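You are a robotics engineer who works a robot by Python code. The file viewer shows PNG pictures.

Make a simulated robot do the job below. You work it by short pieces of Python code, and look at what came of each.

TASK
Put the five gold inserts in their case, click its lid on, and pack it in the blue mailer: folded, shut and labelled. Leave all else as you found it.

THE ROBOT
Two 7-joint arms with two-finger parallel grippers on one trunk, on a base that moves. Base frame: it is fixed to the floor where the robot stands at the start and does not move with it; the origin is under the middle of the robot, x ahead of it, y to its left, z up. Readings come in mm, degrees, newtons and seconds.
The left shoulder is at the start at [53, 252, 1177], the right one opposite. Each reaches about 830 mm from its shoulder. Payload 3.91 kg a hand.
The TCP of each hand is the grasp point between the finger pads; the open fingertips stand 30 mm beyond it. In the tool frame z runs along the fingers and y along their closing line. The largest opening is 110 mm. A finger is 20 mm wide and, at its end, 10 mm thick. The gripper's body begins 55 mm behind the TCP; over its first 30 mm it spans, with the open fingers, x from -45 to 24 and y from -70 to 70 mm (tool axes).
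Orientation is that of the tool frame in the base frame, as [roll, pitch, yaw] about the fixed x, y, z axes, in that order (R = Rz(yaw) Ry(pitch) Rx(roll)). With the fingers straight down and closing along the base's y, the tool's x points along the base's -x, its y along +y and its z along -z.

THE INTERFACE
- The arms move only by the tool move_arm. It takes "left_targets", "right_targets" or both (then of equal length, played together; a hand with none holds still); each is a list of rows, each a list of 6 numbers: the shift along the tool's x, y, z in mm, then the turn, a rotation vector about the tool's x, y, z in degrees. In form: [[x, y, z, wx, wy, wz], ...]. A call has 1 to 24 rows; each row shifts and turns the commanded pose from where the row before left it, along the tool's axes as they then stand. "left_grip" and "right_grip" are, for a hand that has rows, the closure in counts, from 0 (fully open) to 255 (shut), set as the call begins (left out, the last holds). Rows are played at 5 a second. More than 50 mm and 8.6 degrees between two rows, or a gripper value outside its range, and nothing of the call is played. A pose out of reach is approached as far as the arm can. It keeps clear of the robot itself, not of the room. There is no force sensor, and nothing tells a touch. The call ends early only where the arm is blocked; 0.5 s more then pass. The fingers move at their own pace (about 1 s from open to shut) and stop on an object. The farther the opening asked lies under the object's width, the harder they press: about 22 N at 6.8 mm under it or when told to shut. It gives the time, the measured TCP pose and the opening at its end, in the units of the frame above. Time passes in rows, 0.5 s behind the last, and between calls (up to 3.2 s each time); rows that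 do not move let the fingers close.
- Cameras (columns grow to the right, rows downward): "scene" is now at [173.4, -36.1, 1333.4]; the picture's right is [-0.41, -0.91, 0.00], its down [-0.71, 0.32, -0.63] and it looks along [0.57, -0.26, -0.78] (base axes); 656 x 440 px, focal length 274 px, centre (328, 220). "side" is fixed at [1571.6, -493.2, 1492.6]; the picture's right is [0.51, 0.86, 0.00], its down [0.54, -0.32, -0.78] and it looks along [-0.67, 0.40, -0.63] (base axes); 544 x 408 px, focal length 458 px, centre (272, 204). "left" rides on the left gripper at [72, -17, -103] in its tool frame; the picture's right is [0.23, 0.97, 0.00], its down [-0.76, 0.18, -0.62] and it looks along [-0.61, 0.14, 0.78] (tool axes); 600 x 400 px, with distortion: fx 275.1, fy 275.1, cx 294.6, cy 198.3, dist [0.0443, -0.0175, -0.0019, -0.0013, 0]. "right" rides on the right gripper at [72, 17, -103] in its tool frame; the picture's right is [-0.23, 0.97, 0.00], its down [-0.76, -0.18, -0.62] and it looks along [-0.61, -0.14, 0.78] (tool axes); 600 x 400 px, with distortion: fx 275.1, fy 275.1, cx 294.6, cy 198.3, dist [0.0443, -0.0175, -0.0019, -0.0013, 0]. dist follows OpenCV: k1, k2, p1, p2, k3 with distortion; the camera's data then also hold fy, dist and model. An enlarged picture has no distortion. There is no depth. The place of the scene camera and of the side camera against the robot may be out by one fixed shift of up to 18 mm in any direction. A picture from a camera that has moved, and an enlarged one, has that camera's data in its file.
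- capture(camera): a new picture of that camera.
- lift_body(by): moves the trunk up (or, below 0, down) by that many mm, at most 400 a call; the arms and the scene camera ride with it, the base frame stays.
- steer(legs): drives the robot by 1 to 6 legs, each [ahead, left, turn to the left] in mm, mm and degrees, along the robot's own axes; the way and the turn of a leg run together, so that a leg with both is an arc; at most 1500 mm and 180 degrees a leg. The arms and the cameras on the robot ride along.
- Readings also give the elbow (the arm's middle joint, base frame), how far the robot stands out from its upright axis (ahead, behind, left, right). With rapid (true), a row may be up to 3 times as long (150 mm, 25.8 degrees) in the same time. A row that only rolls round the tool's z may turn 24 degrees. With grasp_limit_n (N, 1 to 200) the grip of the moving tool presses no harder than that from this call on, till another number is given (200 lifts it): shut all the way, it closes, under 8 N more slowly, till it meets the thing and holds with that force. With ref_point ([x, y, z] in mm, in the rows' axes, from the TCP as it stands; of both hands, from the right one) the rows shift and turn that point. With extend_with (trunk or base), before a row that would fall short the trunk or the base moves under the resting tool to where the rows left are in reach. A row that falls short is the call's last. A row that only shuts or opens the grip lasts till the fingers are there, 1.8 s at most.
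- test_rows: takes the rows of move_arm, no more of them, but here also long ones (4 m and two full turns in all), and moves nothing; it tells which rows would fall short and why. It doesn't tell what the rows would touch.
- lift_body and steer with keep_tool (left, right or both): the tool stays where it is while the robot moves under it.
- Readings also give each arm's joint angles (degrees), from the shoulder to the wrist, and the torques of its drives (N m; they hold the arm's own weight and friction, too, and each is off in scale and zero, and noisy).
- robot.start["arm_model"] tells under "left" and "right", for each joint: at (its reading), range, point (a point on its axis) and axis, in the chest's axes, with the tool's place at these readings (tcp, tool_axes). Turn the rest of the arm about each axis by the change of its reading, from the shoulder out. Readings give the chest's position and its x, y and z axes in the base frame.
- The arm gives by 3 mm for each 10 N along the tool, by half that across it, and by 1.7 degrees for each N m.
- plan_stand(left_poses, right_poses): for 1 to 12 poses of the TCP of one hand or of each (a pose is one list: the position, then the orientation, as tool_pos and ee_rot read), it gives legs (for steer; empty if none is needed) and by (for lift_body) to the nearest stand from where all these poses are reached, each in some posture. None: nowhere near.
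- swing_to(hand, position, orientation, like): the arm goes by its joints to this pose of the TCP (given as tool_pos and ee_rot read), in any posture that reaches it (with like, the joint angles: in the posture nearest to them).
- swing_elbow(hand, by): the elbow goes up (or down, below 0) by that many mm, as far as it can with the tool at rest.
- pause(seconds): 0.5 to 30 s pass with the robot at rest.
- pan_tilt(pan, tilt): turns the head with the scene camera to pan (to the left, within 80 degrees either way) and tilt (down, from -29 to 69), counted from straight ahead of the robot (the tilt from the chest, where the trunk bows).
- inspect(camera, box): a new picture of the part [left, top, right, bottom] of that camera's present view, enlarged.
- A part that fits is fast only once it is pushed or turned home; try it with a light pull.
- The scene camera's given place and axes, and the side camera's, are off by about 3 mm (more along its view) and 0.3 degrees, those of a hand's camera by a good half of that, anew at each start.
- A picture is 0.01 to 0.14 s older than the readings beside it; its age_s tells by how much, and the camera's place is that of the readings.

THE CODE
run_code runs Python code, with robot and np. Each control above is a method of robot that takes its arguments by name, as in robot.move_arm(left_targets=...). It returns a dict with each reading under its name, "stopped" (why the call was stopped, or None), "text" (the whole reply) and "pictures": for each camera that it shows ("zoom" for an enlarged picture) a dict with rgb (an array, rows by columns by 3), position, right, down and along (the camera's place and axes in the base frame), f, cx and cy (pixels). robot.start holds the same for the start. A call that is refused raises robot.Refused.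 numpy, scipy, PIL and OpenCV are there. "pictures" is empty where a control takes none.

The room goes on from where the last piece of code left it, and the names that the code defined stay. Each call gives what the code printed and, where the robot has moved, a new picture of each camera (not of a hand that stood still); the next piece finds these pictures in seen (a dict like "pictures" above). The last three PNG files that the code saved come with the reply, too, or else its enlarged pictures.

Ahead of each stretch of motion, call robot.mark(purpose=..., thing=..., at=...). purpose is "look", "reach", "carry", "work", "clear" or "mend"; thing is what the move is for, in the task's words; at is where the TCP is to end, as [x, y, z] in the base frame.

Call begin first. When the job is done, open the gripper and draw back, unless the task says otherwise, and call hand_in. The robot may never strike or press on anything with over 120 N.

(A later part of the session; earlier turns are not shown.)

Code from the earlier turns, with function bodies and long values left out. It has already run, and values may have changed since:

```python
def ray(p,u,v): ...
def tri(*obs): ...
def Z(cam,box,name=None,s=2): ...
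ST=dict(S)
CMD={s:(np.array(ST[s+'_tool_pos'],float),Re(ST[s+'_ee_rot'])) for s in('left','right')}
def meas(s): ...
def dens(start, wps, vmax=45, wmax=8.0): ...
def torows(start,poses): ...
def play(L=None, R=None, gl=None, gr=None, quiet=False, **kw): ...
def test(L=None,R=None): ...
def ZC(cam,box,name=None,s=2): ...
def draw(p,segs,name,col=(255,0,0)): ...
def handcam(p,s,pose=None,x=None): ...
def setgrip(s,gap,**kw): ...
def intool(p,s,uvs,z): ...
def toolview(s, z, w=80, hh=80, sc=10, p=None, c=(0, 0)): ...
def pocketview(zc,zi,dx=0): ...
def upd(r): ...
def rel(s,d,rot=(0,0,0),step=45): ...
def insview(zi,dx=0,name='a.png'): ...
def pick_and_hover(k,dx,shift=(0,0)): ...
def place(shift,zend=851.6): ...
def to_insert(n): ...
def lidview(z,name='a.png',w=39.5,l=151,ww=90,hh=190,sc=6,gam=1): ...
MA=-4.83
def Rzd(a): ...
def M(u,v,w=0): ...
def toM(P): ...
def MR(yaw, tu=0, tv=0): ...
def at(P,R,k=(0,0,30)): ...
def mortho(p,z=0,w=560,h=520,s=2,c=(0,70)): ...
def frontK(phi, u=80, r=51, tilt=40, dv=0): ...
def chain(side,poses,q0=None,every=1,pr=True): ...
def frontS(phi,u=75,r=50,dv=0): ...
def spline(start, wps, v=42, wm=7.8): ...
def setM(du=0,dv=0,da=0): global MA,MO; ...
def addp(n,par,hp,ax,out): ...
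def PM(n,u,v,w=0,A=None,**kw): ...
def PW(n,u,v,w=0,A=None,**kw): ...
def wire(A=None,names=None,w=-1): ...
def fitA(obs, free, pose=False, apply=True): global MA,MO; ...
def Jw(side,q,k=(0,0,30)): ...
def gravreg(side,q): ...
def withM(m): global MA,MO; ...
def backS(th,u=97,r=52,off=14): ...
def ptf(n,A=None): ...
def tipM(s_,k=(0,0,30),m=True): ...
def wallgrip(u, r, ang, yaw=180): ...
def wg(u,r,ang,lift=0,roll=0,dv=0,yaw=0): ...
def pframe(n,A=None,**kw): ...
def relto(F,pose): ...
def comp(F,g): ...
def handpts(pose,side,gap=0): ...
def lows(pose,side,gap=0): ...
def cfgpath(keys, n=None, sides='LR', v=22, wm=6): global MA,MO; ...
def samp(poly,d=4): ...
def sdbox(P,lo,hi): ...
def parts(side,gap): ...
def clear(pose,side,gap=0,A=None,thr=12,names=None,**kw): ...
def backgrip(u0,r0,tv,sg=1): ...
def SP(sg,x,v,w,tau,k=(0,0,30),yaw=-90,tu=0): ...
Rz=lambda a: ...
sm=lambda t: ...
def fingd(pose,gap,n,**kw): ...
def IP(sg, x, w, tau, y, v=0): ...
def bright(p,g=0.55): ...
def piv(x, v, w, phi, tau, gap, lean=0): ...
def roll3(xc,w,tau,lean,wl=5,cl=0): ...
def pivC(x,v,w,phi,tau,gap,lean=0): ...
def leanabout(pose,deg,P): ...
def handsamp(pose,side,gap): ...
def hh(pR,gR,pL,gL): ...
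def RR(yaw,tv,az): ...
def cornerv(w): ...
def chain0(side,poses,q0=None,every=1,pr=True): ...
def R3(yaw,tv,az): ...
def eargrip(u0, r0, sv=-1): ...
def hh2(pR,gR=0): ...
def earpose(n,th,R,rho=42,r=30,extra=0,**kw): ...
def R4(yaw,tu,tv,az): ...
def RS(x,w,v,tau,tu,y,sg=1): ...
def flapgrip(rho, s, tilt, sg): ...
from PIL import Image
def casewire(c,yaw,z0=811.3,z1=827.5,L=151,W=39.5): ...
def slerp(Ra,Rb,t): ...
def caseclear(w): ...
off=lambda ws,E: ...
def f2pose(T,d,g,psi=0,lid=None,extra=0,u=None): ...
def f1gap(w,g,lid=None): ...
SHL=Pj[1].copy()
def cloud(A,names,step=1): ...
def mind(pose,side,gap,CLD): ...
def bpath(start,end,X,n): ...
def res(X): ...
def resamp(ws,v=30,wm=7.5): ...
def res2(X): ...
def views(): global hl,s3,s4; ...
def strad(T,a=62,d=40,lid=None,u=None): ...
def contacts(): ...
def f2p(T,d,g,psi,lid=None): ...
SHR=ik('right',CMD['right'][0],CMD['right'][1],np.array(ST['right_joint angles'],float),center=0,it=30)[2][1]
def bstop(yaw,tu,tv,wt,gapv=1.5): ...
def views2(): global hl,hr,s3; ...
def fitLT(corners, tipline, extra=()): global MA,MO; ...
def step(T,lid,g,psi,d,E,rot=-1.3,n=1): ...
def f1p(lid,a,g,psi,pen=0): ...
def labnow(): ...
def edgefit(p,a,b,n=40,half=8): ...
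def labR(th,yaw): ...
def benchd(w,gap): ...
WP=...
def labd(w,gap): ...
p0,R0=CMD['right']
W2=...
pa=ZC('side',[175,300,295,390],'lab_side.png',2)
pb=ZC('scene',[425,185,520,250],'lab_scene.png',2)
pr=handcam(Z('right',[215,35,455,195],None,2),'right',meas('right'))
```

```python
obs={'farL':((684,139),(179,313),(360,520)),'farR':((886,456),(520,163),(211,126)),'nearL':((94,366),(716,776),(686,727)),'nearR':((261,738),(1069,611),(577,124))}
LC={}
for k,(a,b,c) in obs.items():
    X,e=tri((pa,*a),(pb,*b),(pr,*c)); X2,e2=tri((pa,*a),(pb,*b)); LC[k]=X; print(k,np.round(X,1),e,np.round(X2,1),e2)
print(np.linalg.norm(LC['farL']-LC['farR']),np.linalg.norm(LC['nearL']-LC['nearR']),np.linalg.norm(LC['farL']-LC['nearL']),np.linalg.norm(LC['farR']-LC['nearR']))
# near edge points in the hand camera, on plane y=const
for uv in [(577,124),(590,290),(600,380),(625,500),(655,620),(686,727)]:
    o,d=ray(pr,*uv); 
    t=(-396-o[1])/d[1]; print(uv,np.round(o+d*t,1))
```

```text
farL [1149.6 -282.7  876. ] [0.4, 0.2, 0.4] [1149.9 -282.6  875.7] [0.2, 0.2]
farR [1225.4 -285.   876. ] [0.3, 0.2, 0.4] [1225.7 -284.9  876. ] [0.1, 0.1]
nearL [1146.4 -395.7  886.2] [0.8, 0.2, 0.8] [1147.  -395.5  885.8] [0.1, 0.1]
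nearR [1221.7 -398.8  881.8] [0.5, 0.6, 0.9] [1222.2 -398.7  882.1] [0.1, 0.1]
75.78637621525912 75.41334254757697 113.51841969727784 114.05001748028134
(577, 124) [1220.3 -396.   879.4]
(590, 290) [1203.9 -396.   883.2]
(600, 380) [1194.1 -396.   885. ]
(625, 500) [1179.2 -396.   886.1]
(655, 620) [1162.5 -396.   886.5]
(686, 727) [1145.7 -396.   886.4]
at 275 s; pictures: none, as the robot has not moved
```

```python
E=np.array([1183.9,-397.2,885.3])
for th in (24,28,32,36):
    R=labR(th,-1.75); t=R[:,2]; n=R[:,1]*np.sign(R[2,1])
    print(th,[ (o,benchd(at(E+19*t+o*n,R),max(2*o+12,30)),benchd(at(E+19*t+o*n,R),0)) for o in (5,10,15,20,25)])
print(SHR,SHL,M(20,-37,72))
q=np.array(ST['right_joint angles'])
for th in (20,28,35,42,50):
    R=labR(th,MA); w=at(M(20,-37,72),R)
    print(th, robot.test_rows(right_targets=torows(CMD['right'],[(CMD['right'][0]+np.array([-30,40,90.]),CMD['right'][1]),(w[0]+np.array([0,40,110.]),R),w]))['text'])
```

```text
24 [(5, ('body', -6.5), ('body', -6.5)), (10, ('body', -2.6), ('body', -2.6)), (15, ('body', 2.0), ('body', 2.0)), (20, ('body', 6.4), ('body', 6.4)), (25, ('body', 11.1), ('body', 11.1))]
28 [(5, ('body', -2.8), ('body', -2.8)), (10, ('body', 1.2), ('body', 1.2)), (15, ('body', 6.0), ('body', 6.0)), (20, ('body', 10.9), ('body', 10.9)), (25, ('body', 15.9), ('body', 15.9))]
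32 [(5, ('body', 0.9), ('body', 0.9)), (10, ('body', 5.7), ('body', 5.7)), (15, ('body', 10.7), ('body', 10.7)), (20, ('body', 15.7), ('body', 15.7)), (25, ('body', 20.7), ('body', 20.7))]
36 [(5, ('body', 6.4), ('body', 6.4)), (10, ('body', 10.8), ('body', 10.8)), (15, ('body', 15.6), ('body', 15.6)), (20, ('body', 20.5), ('body', 20.5)), (25, ('body', 25.4), ('body', 25.4))]
[ 937.3 -658.6 1176.1] [ 432.9 -619.5 1176.7] [ 662.6 -251.1  874.5]
20 right hand would fall short: row 1, 2, 3 (row 1: joint 4 at its end (1 is at the shoulder); short by 46.0 mm and 0.0 degrees; another posture of the arm reaches the last pose; with extend_with the robot looks for a place from which the rows are in reach)
28 right hand would fall short: row 1, 2, 3 (row 1: joint 4 at its end (1 is at the shoulder); short by 46.0 mm and 0.0 degrees; another posture of the arm reaches the last pose; with extend_with the robot looks for a place from which the rows are in reach)
35 right hand would fall short: row 1, 2, 3 (row 1: joint 4 at its end (1 is at the shoulder); short by 46.0 mm and 0.0 degrees; another posture of the arm reaches the last pose; with extend_with the robot looks for a place from which the rows are in reach)
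42 right hand would fall short: row 1, 2, 3 (row 1: joint 4 at its end (1 is at the shoulder); short by 46.0 mm and 0.0 degrees; another posture of the arm reaches the last pose; with extend_with the robot looks for a place from which the rows are in reach)
50 right hand would fall short: row 1, 2, 3 (row 1: joint 4 at its end (1 is at the shoulder); short by 46.0 mm and 0.0 degrees; another posture of the arm reaches the last pose; with extend_with the robot looks for a place from which the rows are in reach)
at 275 s; pictures: scene, side
```

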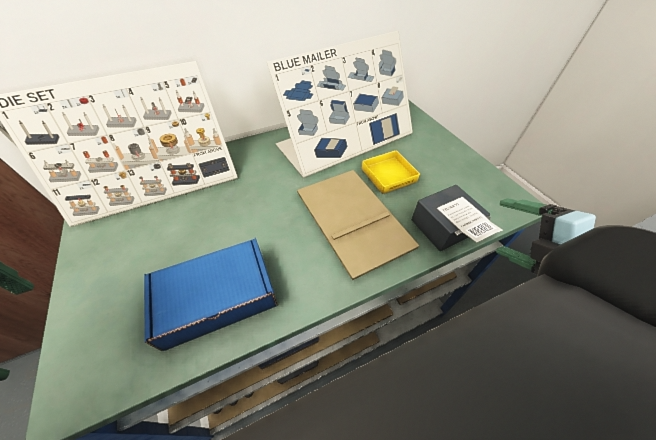

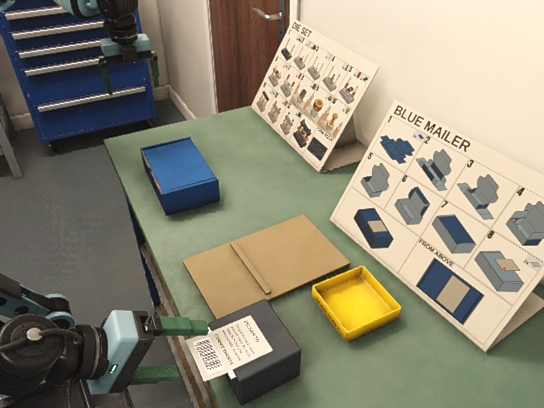

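```python
RP=labR(32,-1.75); tP=RP[:,2]; nP=RP[:,1]*np.sign(RP[2,1])
pin=at(E+17*tP+14*nP,RP)
print(pin[0],benchd(pin,40))
print([ (j['range']) for j in robot.start['arm_model']['right']['joints']] if 'joints' in robot.start['arm_model']['right'] else robot.start['arm_model']['right'].keys())
qp,_=chain0('right',dens(CMD['right'],[pin]),pr=False); print(np.round(qp))
for th in (22,30,38,46):
    Rl=labR(th,MA)
    wps=[at(pin[0]+30*tP+np.array([0,25,70.]),labR(36,0)),at([1090,-215,985],labR(42,8)),at([850,-165,985],labR(42,12)),at(M(20,20,170),labR(40,MA)),at(M(20,-10,140),labR(35,MA))]
    P=spline(pin,wps)+dens(wps[-1],[at(M(20,-37,73),Rl)])
    print('pitch',th,len(P)); chain0('right',P,q0=qp,every=(2 if th==22 else 100))
```

```text
[1183.8 -400.8  904.1] ('body', 9.8)
dict_keys(['at', 'range', 'point', 'axis', 'slides', 'tcp', 'tool_axes'])
[ 112.  119. -129.  132.  -10.  -16.  -10.]
pitch 22 19
0 [  96.  116. -110.  135.    2.  -18.  -13.] 0.0 elbow [1239. -799. 1203.] wrist [1179. -540. 1046.]
2 [ 73. 108. -75. 136.  30. -24. -27.] 0.0 elbow [1257. -737. 1234.] wrist [1159. -475. 1102.]
4 [ 68.  94. -59. 133.  46. -39. -40.] 0.0 elbow [1271. -669. 1187.] wrist [1118. -409. 1122.]
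6 [ 71.  77. -55. 132.  45. -56. -41.] 0.0 elbow [1261. -597. 1127.] wrist [1054. -368. 1131.]
8 [ 75.  61. -57. 132.  40. -70. -37.] 0.0 elbow [1227. -525. 1082.] wrist [ 980. -347. 1132.]
10 [ 78.  46. -61. 130.  32. -82. -32.] 0.0 elbow [1172. -459. 1049.] wrist [ 900. -337. 1131.]
12 [ 80.  30. -66. 126.  23. -94. -24.] 0.0 elbow [1096. -407. 1028.] wrist [ 812. -340. 1126.]
14 [  81.   13.  -73.  118.   14. -105.  -16.] 0.0 elbow [1007. -376. 1015.] wrist [ 716. -356. 1116.]
16 [  78.    3.  -83.  114.    1. -112.   -6.] 0.0 elbow [ 947. -381.  993.] wrist [ 648. -404. 1069.]
18 [  73.    4.  -99.  109.  -19. -109.    4.] 0.0 elbow [ 948. -405.  962.] wrist [ 643. -454.  958.]
pitch 30 19
0 [  96.  116. -110.  135.    2.  -18.  -13.] 0.0 elbow [1239. -799. 1203.] wrist [1179. -540. 1046.]
18 [  72.    4.  -94.  111.  -11. -108.    1.] 0.0 elbow [ 950. -404.  963.] wrist [ 645. -441.  986.]
pitch 38 19
0 [  96.  116. -110.  135.    2.  -18.  -13.] 0.0 elbow [1239. -799. 1203.] wrist [1179. -540. 1046.]
18 [  72.    4.  -88.  112.   -3. -108.   -2.] 0.0 elbow [ 950. -404.  963.] wrist [ 646. -424. 1011.]
pitch 46 19
0 [  96.  116. -110.  135.    2.  -18.  -13.] 0.0 elbow [1239. -799. 1203.] wrist [1179. -540. 1046.]
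18 [  71.    4.  -83.  111.    6. -109.   -5.] 0.0 elbow [ 949. -404.  963.] wrist [ 648. -403. 1034.]
at 275 s; pictures: none, as the robot has not moved
```

```python
for th in (15,22,30,38):
    Rl=labR(th,MA)
    wps=[at(pin[0]+30*tP+np.array([0,25,70.]),labR(36,0)),at([1090,-215,985],labR(42,8)),at([850,-165,985],labR(42,12)),at(M(20,20,170),labR(40,MA)),at(M(20,-10,140),labR(35,MA))]
    P=[pin]+spline(pin,wps)+dens(wps[-1],[at(M(20,-37,73),Rl)])
    print(th,len(P),test(R=P))
print(robot.start['arm_model']['right']['range'])
```

```text
15 21 every row is in reach
22 20 every row is in reach
30 20 every row is in reach
38 20 every row is in reach
[[-66.0, 170.0], [-23.0, 147.0], [-147.0, 147.0], [2.0, 144.0], [-164.0, 164.0], [-115.0, 115.0], [-172.0, 172.0]]
at 275 s; pictures: scene, side
```

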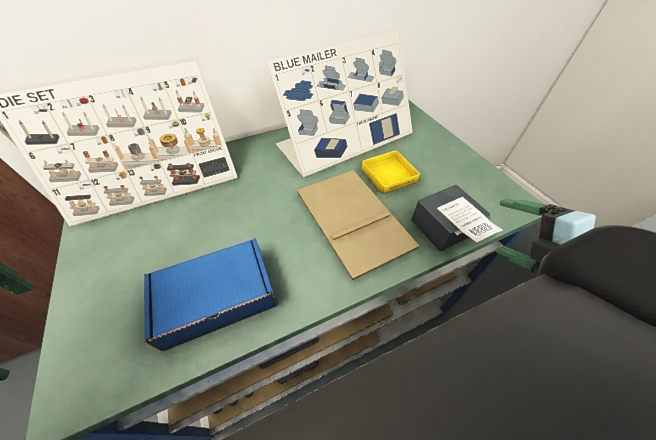

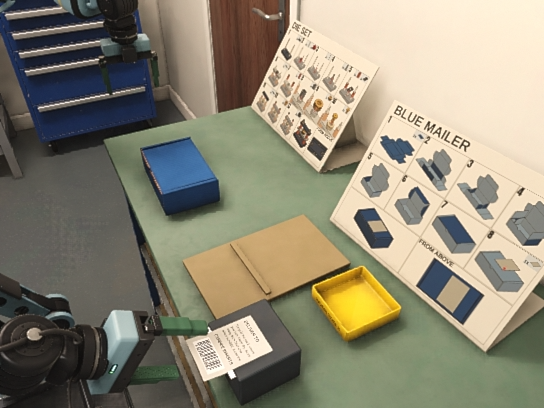

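```python
ER=np.array([2.4,-0.3,1.8])
pinC=(pin[0]-ER,RP)
P=[(pinC[0]-24*tP,RP),(pinC[0]-10*tP,RP),pinC]
print([benchd((w[0]+ER,w[1]),60) for w in P])
robot.mark(purpose='reach',thing='label',at=[float(x) for x in pin[0]])
r=play(R=P,gr=46)
pa=ZC('side',[165,300,285,390],'lab_side.png',2)
pb=ZC('scene',[435,185,545,260],'lab_scene.png',2)
pr=handcam(Z('right',[150,40,420,220],None,2),'right',meas('right'))
Image.fromarray(pr['rgb']).save('lab_r.png')
```

```text
[('body', 21.7), ('body', 14.2), ('body', 9.8)]
right pos [1182.  -400.7  903.8] rot [-122.    -0.1   -1.6] gap 46.0 | err [ 0.6 -0.2  1.5] [-0.  -0.1  0.1] q [ 112.  119. -129.  132.  -10.  -16.  -10.]
at 276 s; pictures: scene, right, side, lab_side.png, lab_scene.png, lab_r.png
```

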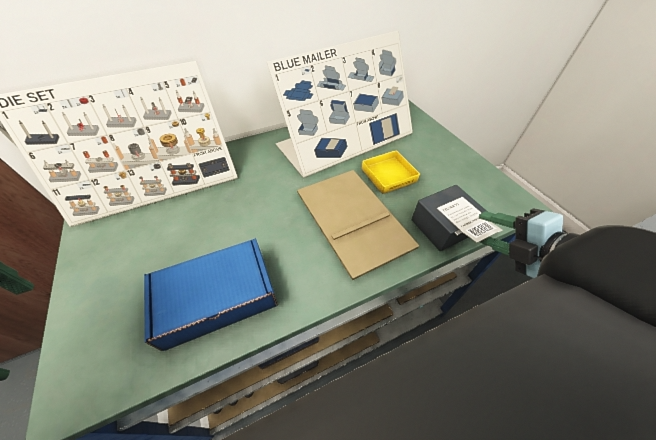

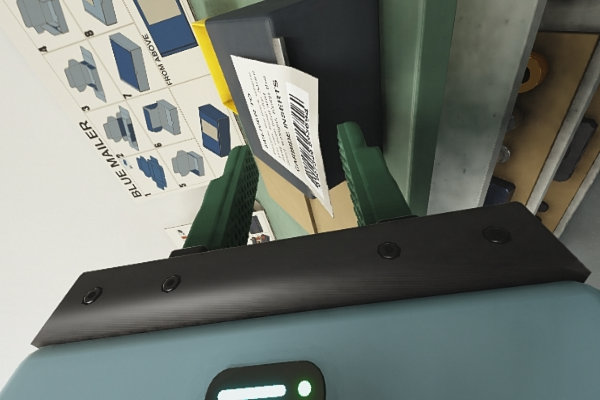

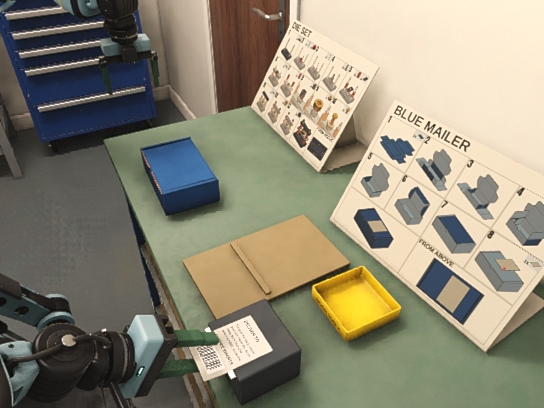

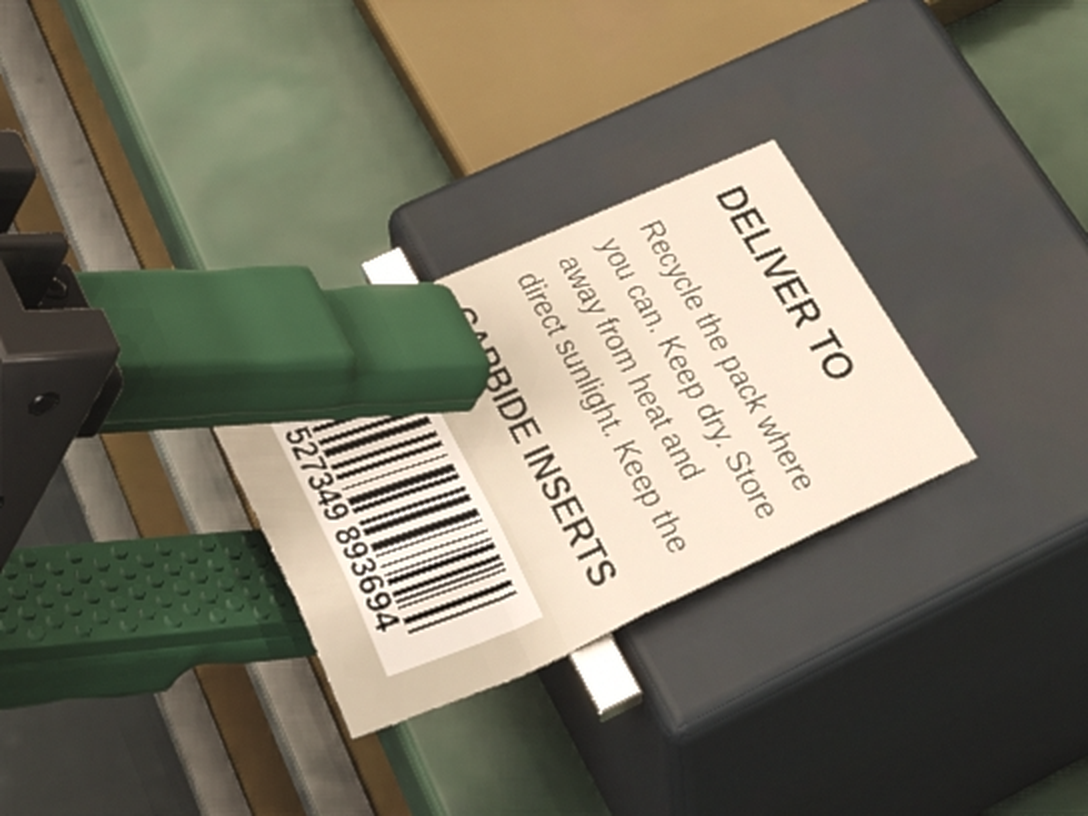

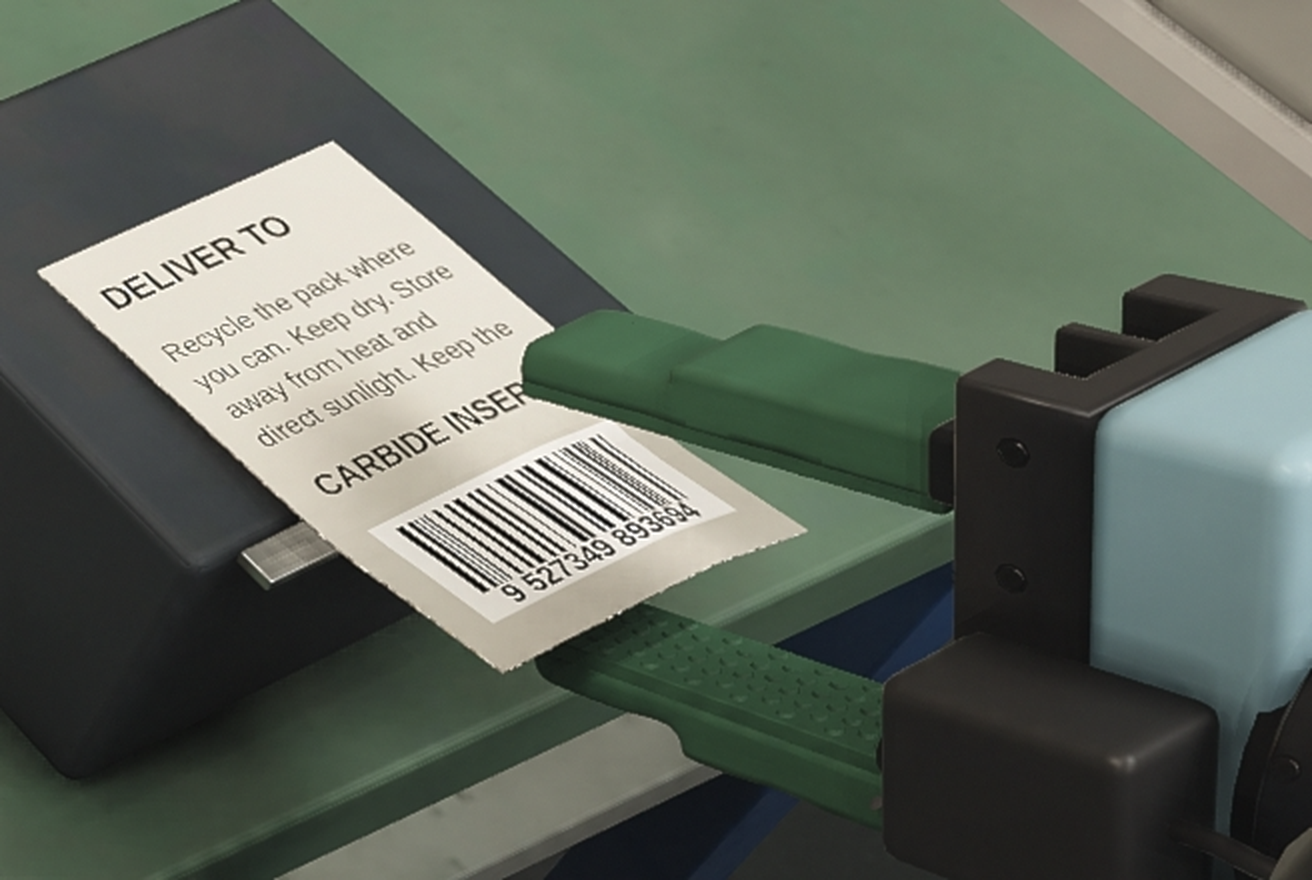

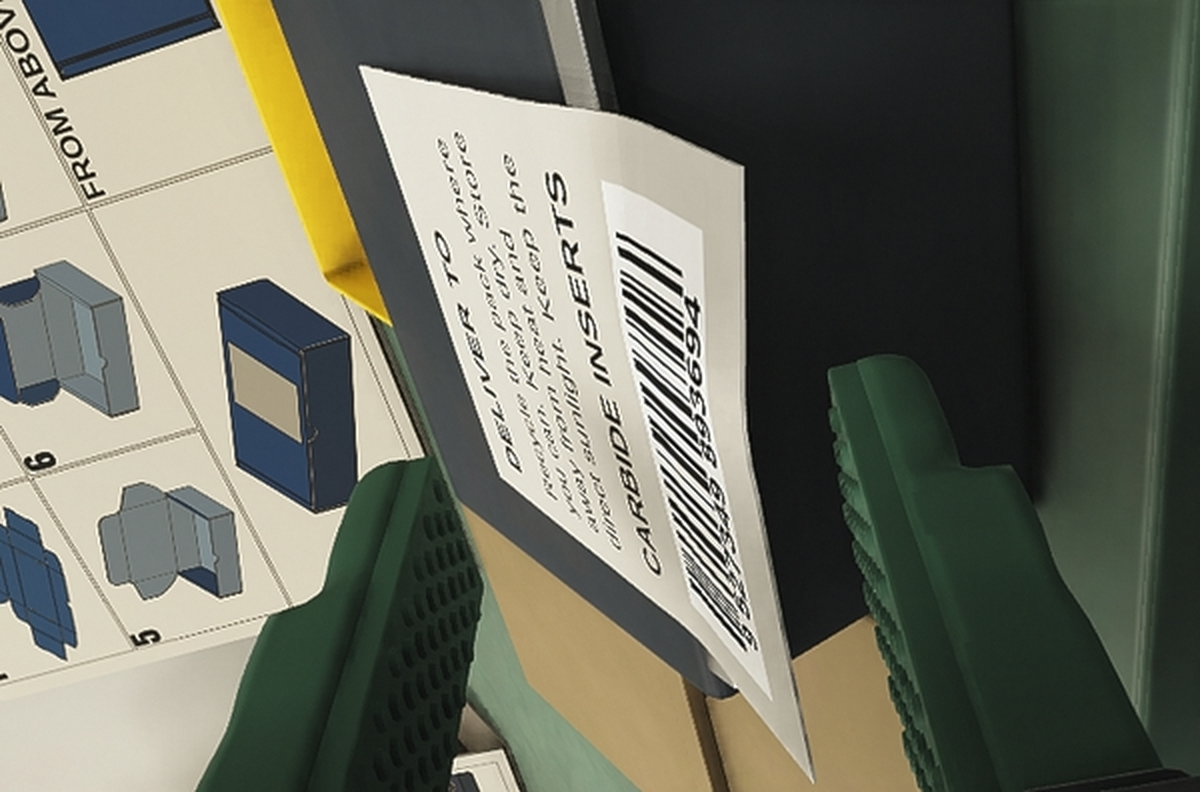

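```python
robot.mark(purpose='reach',thing='label',at=[float(x) for x in pin[0]])
w=(CMD['right'][0]+np.array([1.7,0,0]),RP)
r=play(R=[w,w,w],gr=0)
pa=ZC('side',[165,300,285,390],'lab_side.png',2)
pb=ZC('scene',[435,185,545,260],'lab_scene.png',2)
pr=handcam(Z('right',[150,40,420,220],None,2),'right',meas('right'))
Image.fromarray(pr['rgb']).save('lab_r.png')
```

```text
right pos [1185.1 -398.3  902.2] rot [-122.     0.    -1.6] gap 0.2 | err [ 2.   2.2 -0.1] [ 0.  -0.   0.2] q [ 112.  119. -129.  132.  -10.  -16.  -10.]
at 276 s; pictures: scene, right, side, lab_side.png, lab_scene.png, lab_r.png
```

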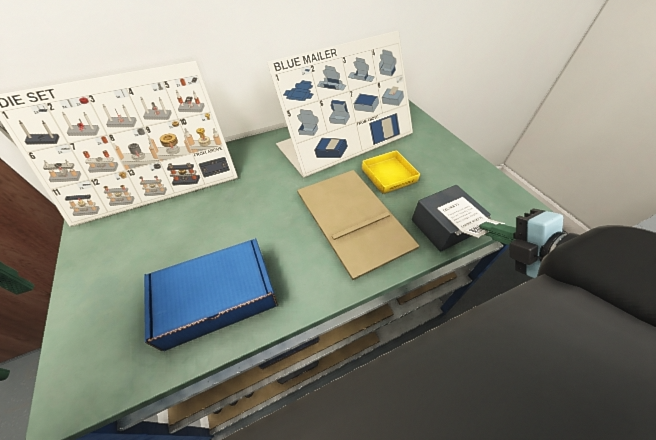

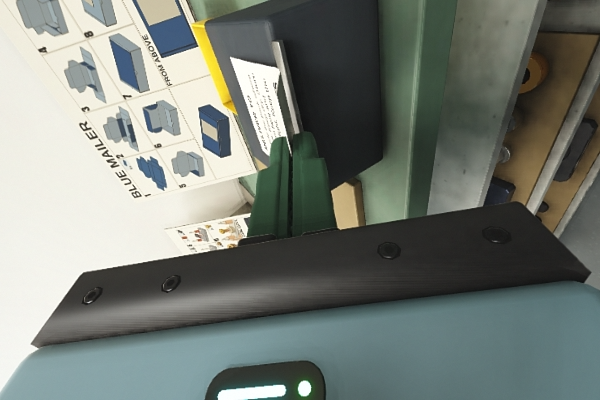

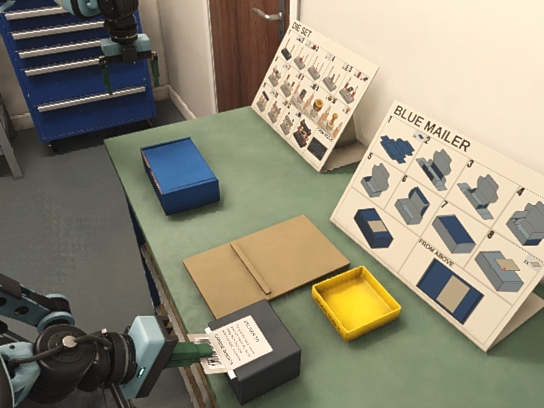

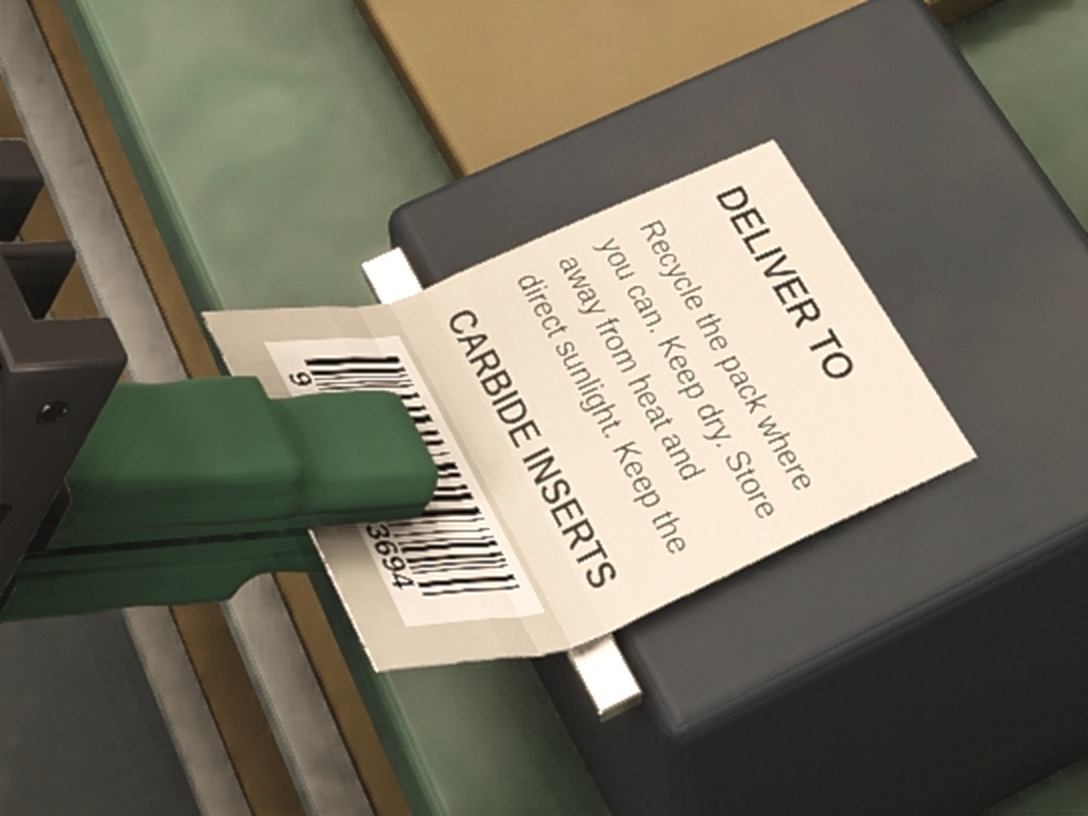

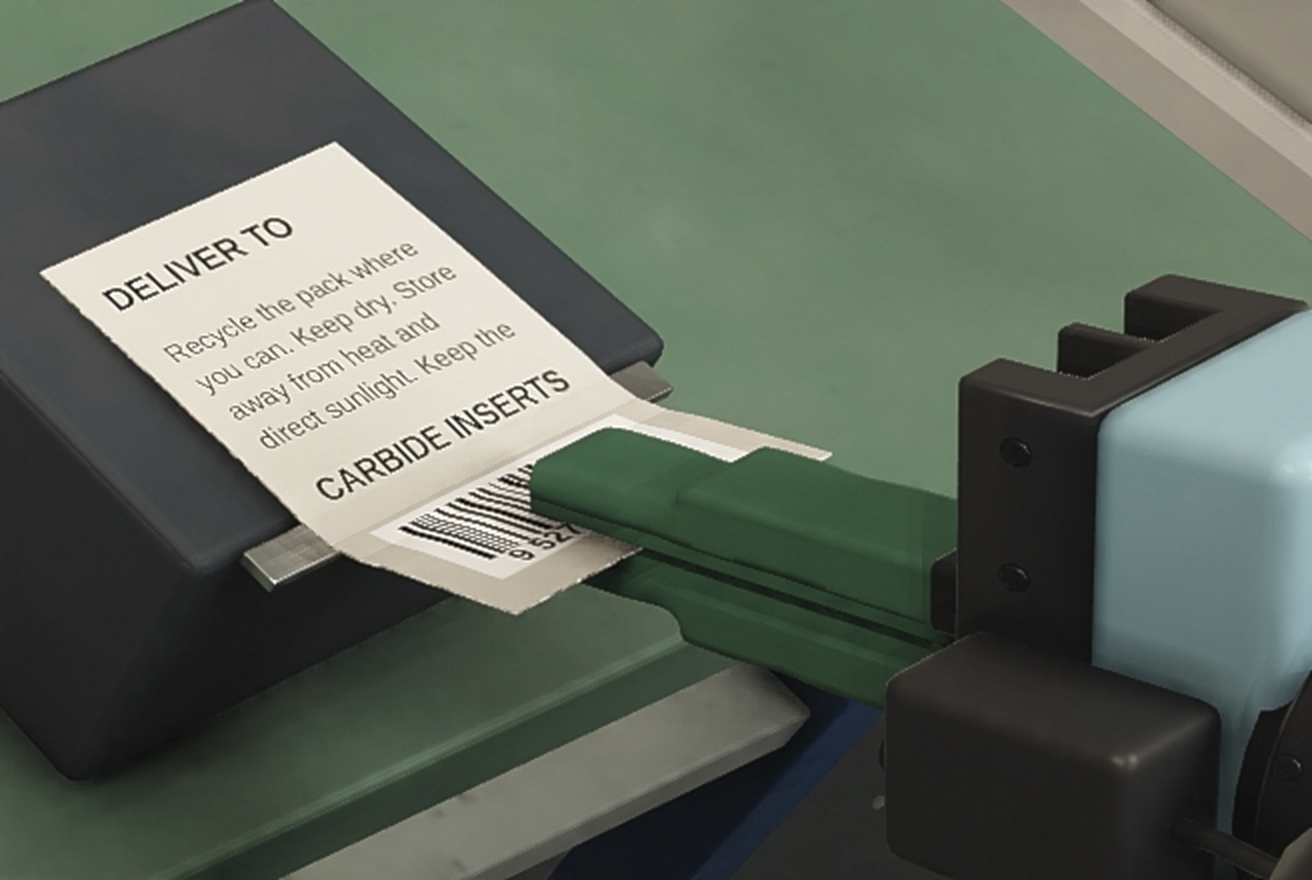

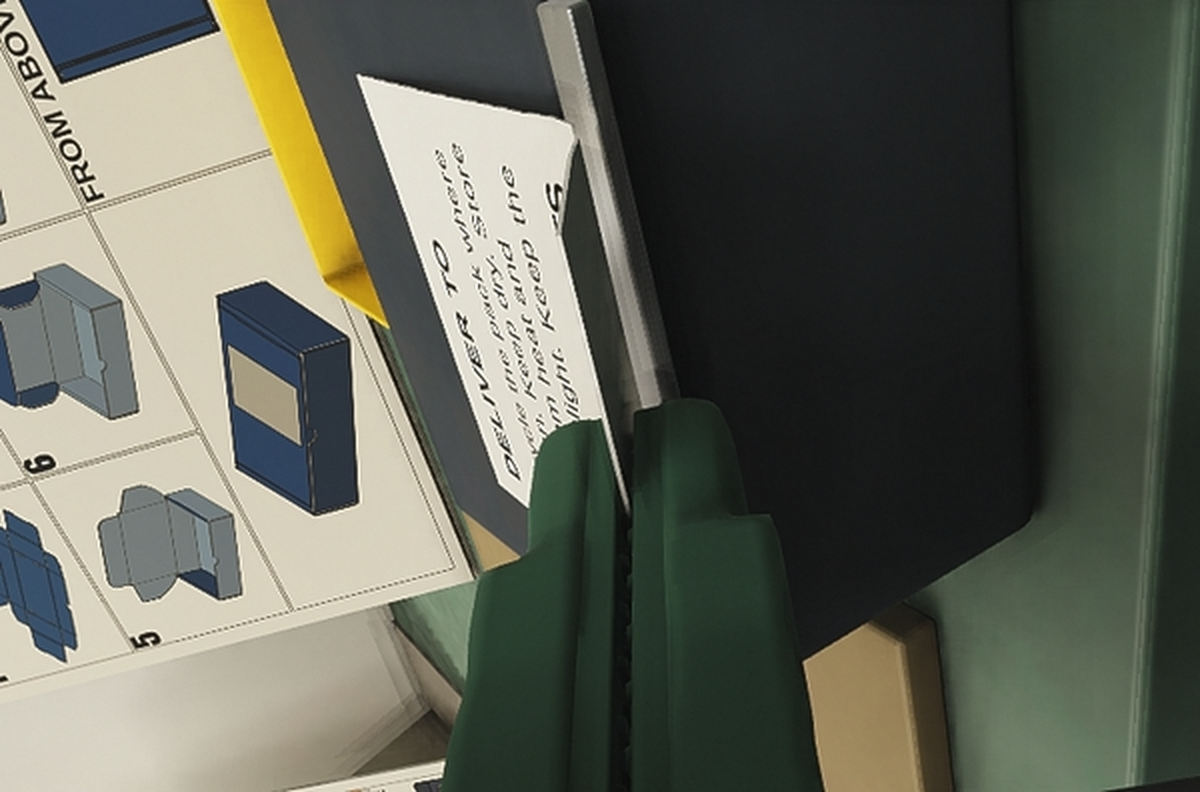

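```python
p0=CMD['right'][0]
P=[(p0+np.array([0,y,z]),RP) for y,z in [(2,7),(5,16),(8,26),(12,37),(16,49),(20,62),(25,76),(30,90)]]
print(test(R=P))
robot.mark(purpose='carry',thing='label',at=[float(x) for x in P[-1][0]])
r=play(R=P)
pa=ZC('side',[165,270,305,390],'lab_side.png',2)
pb=ZC('scene',[425,150,565,260],'lab_scene.png',2)
```

```text
every row is in reach
right pos [1184.3 -370.4  993.8] rot [-122.1    0.1   -1.6] gap 0.3 | err [1.2 0.1 1.5] [-0.1  0.1  0.2] q [ 87. 118. -93. 138.  15. -18. -17.]
at 278 s; pictures: scene, right, side, lab_side.png, lab_scene.png
```

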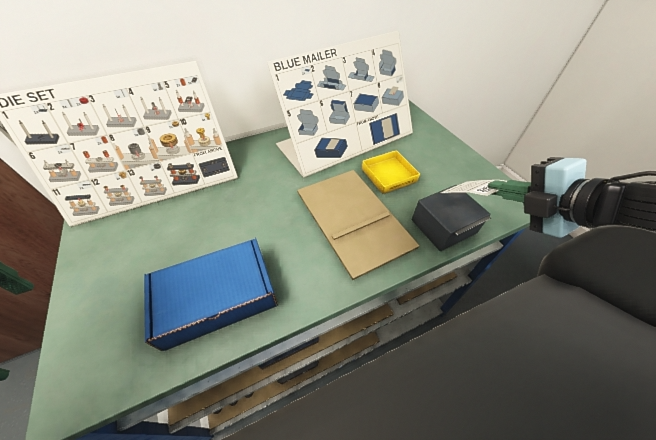

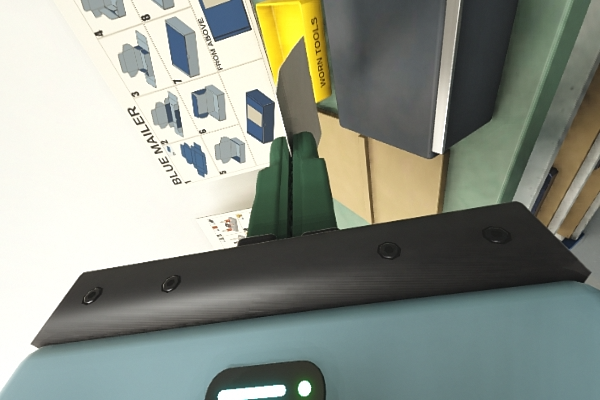

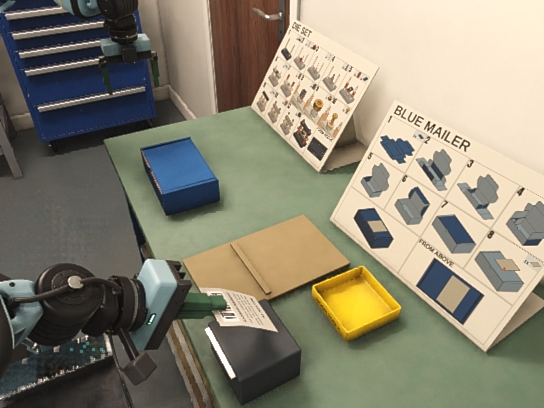

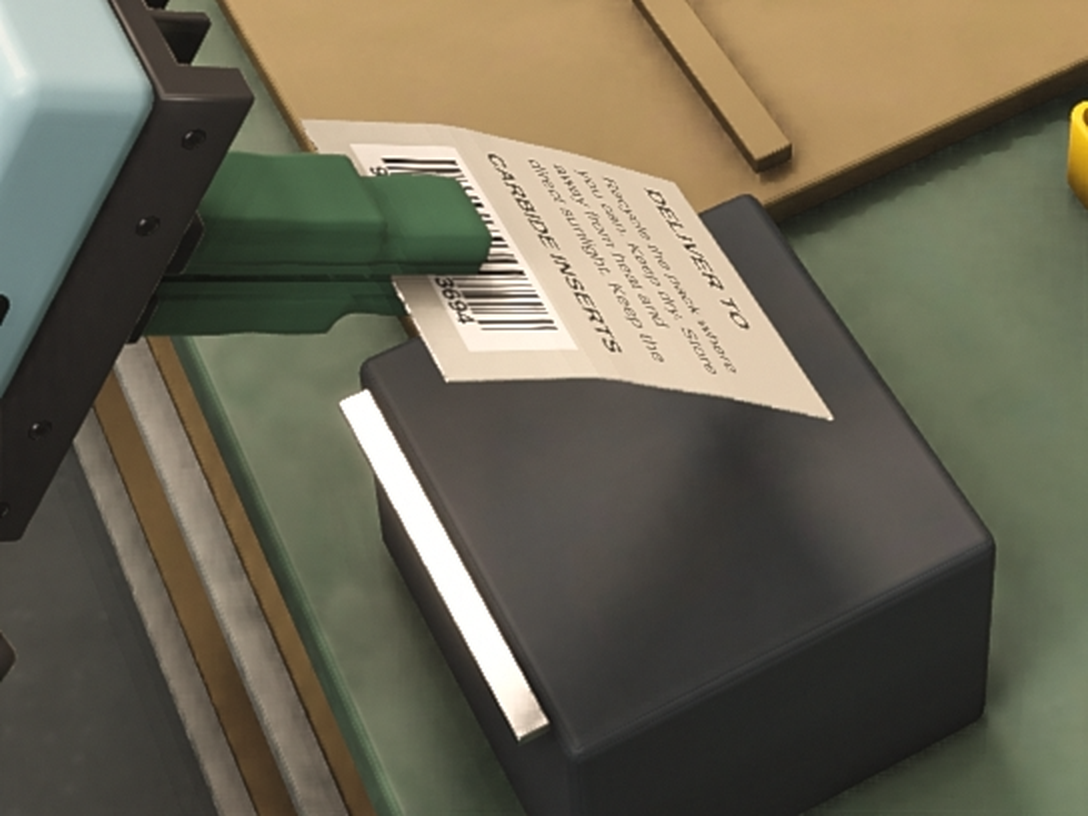

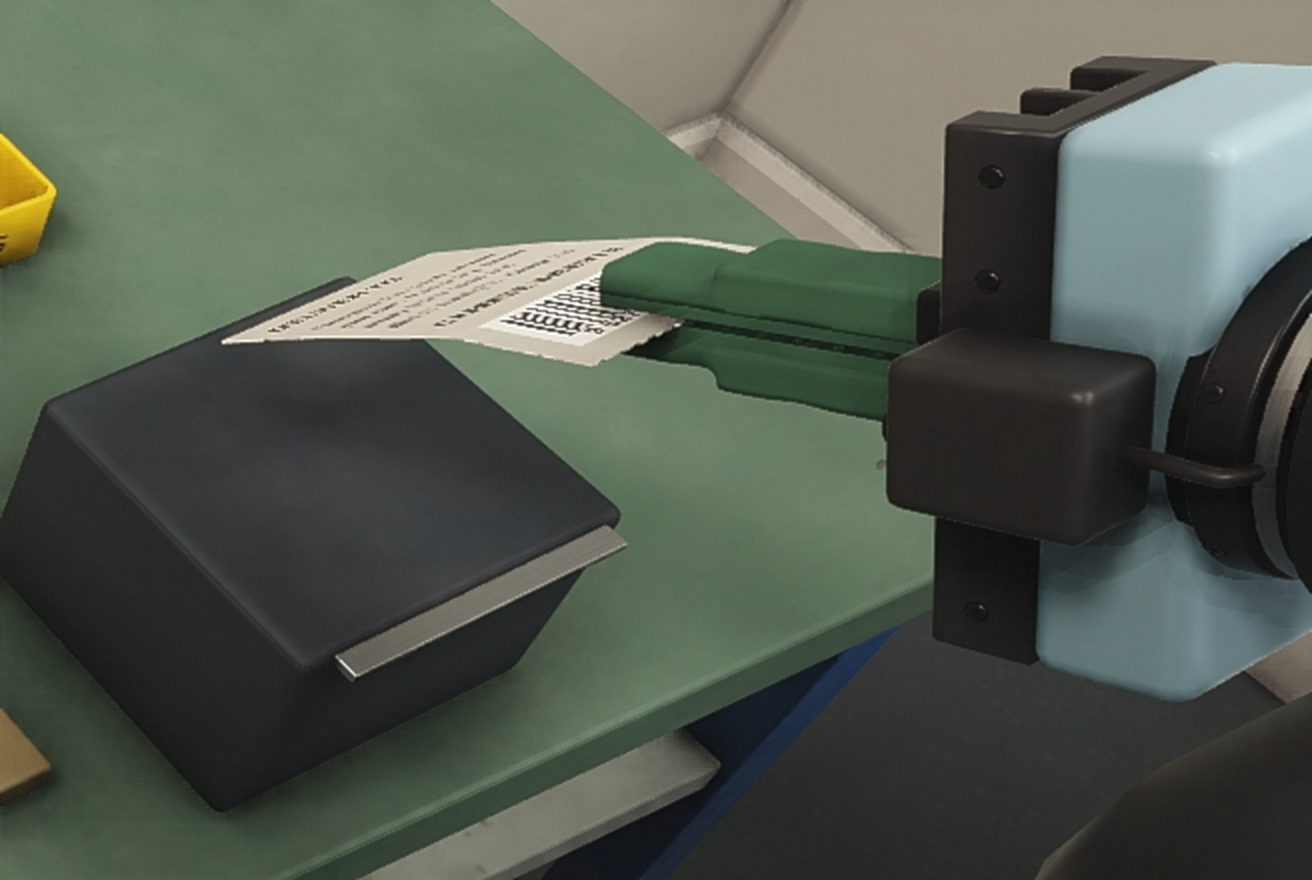

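```python
pr=handcam(Z('right',[200,20,410,160],None,2),'right',meas('right'))
Image.fromarray(pr['rgb']).save('lab_r.png')
pT,RT=meas('right')
obs={'farL':((676,183),(220,344)),'farR':((833,419),(428,254)),'nearL':((305,120),(594,367))}
for k,(a,b) in obs.items():
    X,e=tri((pa,*a),(pb,*b)); print(k,np.round(X,1),e,'tool',np.round((X-pT)@RT,1))
print(RT.round(2))
```

```text
farL [1149.6 -273.9  916.7] [0.2, 0.2] tool [-37.2  14.6 121.9]
farR [1225.2 -276.1  917.1] [0.3, 0.3] tool [ 38.4  14.2 121.5]
nearL [1148.  -361.2  988.7] [0.6, 0.6] tool [-36.5   0.    9.7]
[[ 1.  -0.   0. ]
 [-0.  -0.5  0.8]
 [-0.  -0.8 -0.5]]
at 278 s; pictures: lab_r.png
```

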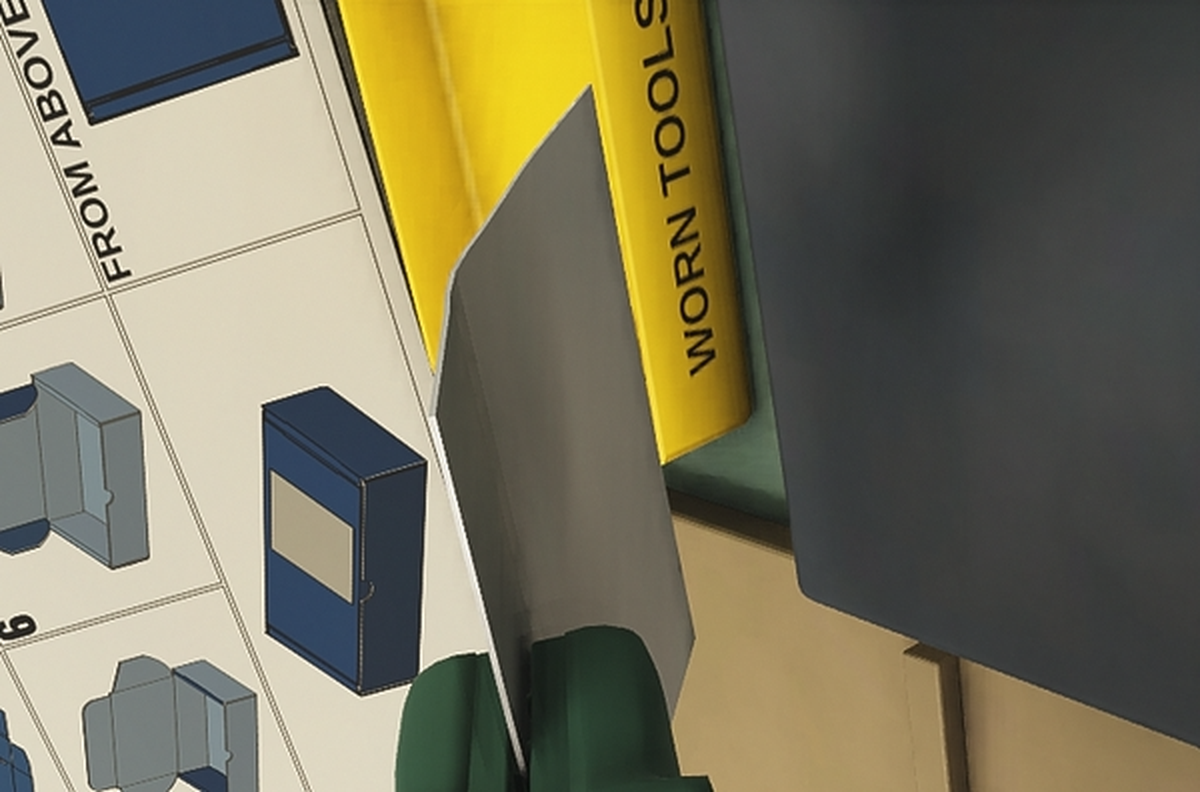

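```python
pp=Z('side',[340,190,544,340],'poster.png',2)
ps=ZC('scene',[120,225,290,360],None,2); pd=ZC('side',[120,125,240,230],None,2)
def labsegs(u0=20,w=64.5):
    c=[M(u0-38,-57,w),M(u0+38,-57,w),M(u0+38,57,w),M(u0-38,57,w)]
    return [(c[i],c[(i+1)%4]) for i in range(4)]
draw(ps,wire(names=['lid'])+labsegs(),'m_scene.png',(255,255,0)); draw(pd,wire(names=['lid'])+labsegs(),'m_side.png',(255,255,0))
```

```text
at 278 s; pictures: poster.png, m_scene.png, m_side.png
```

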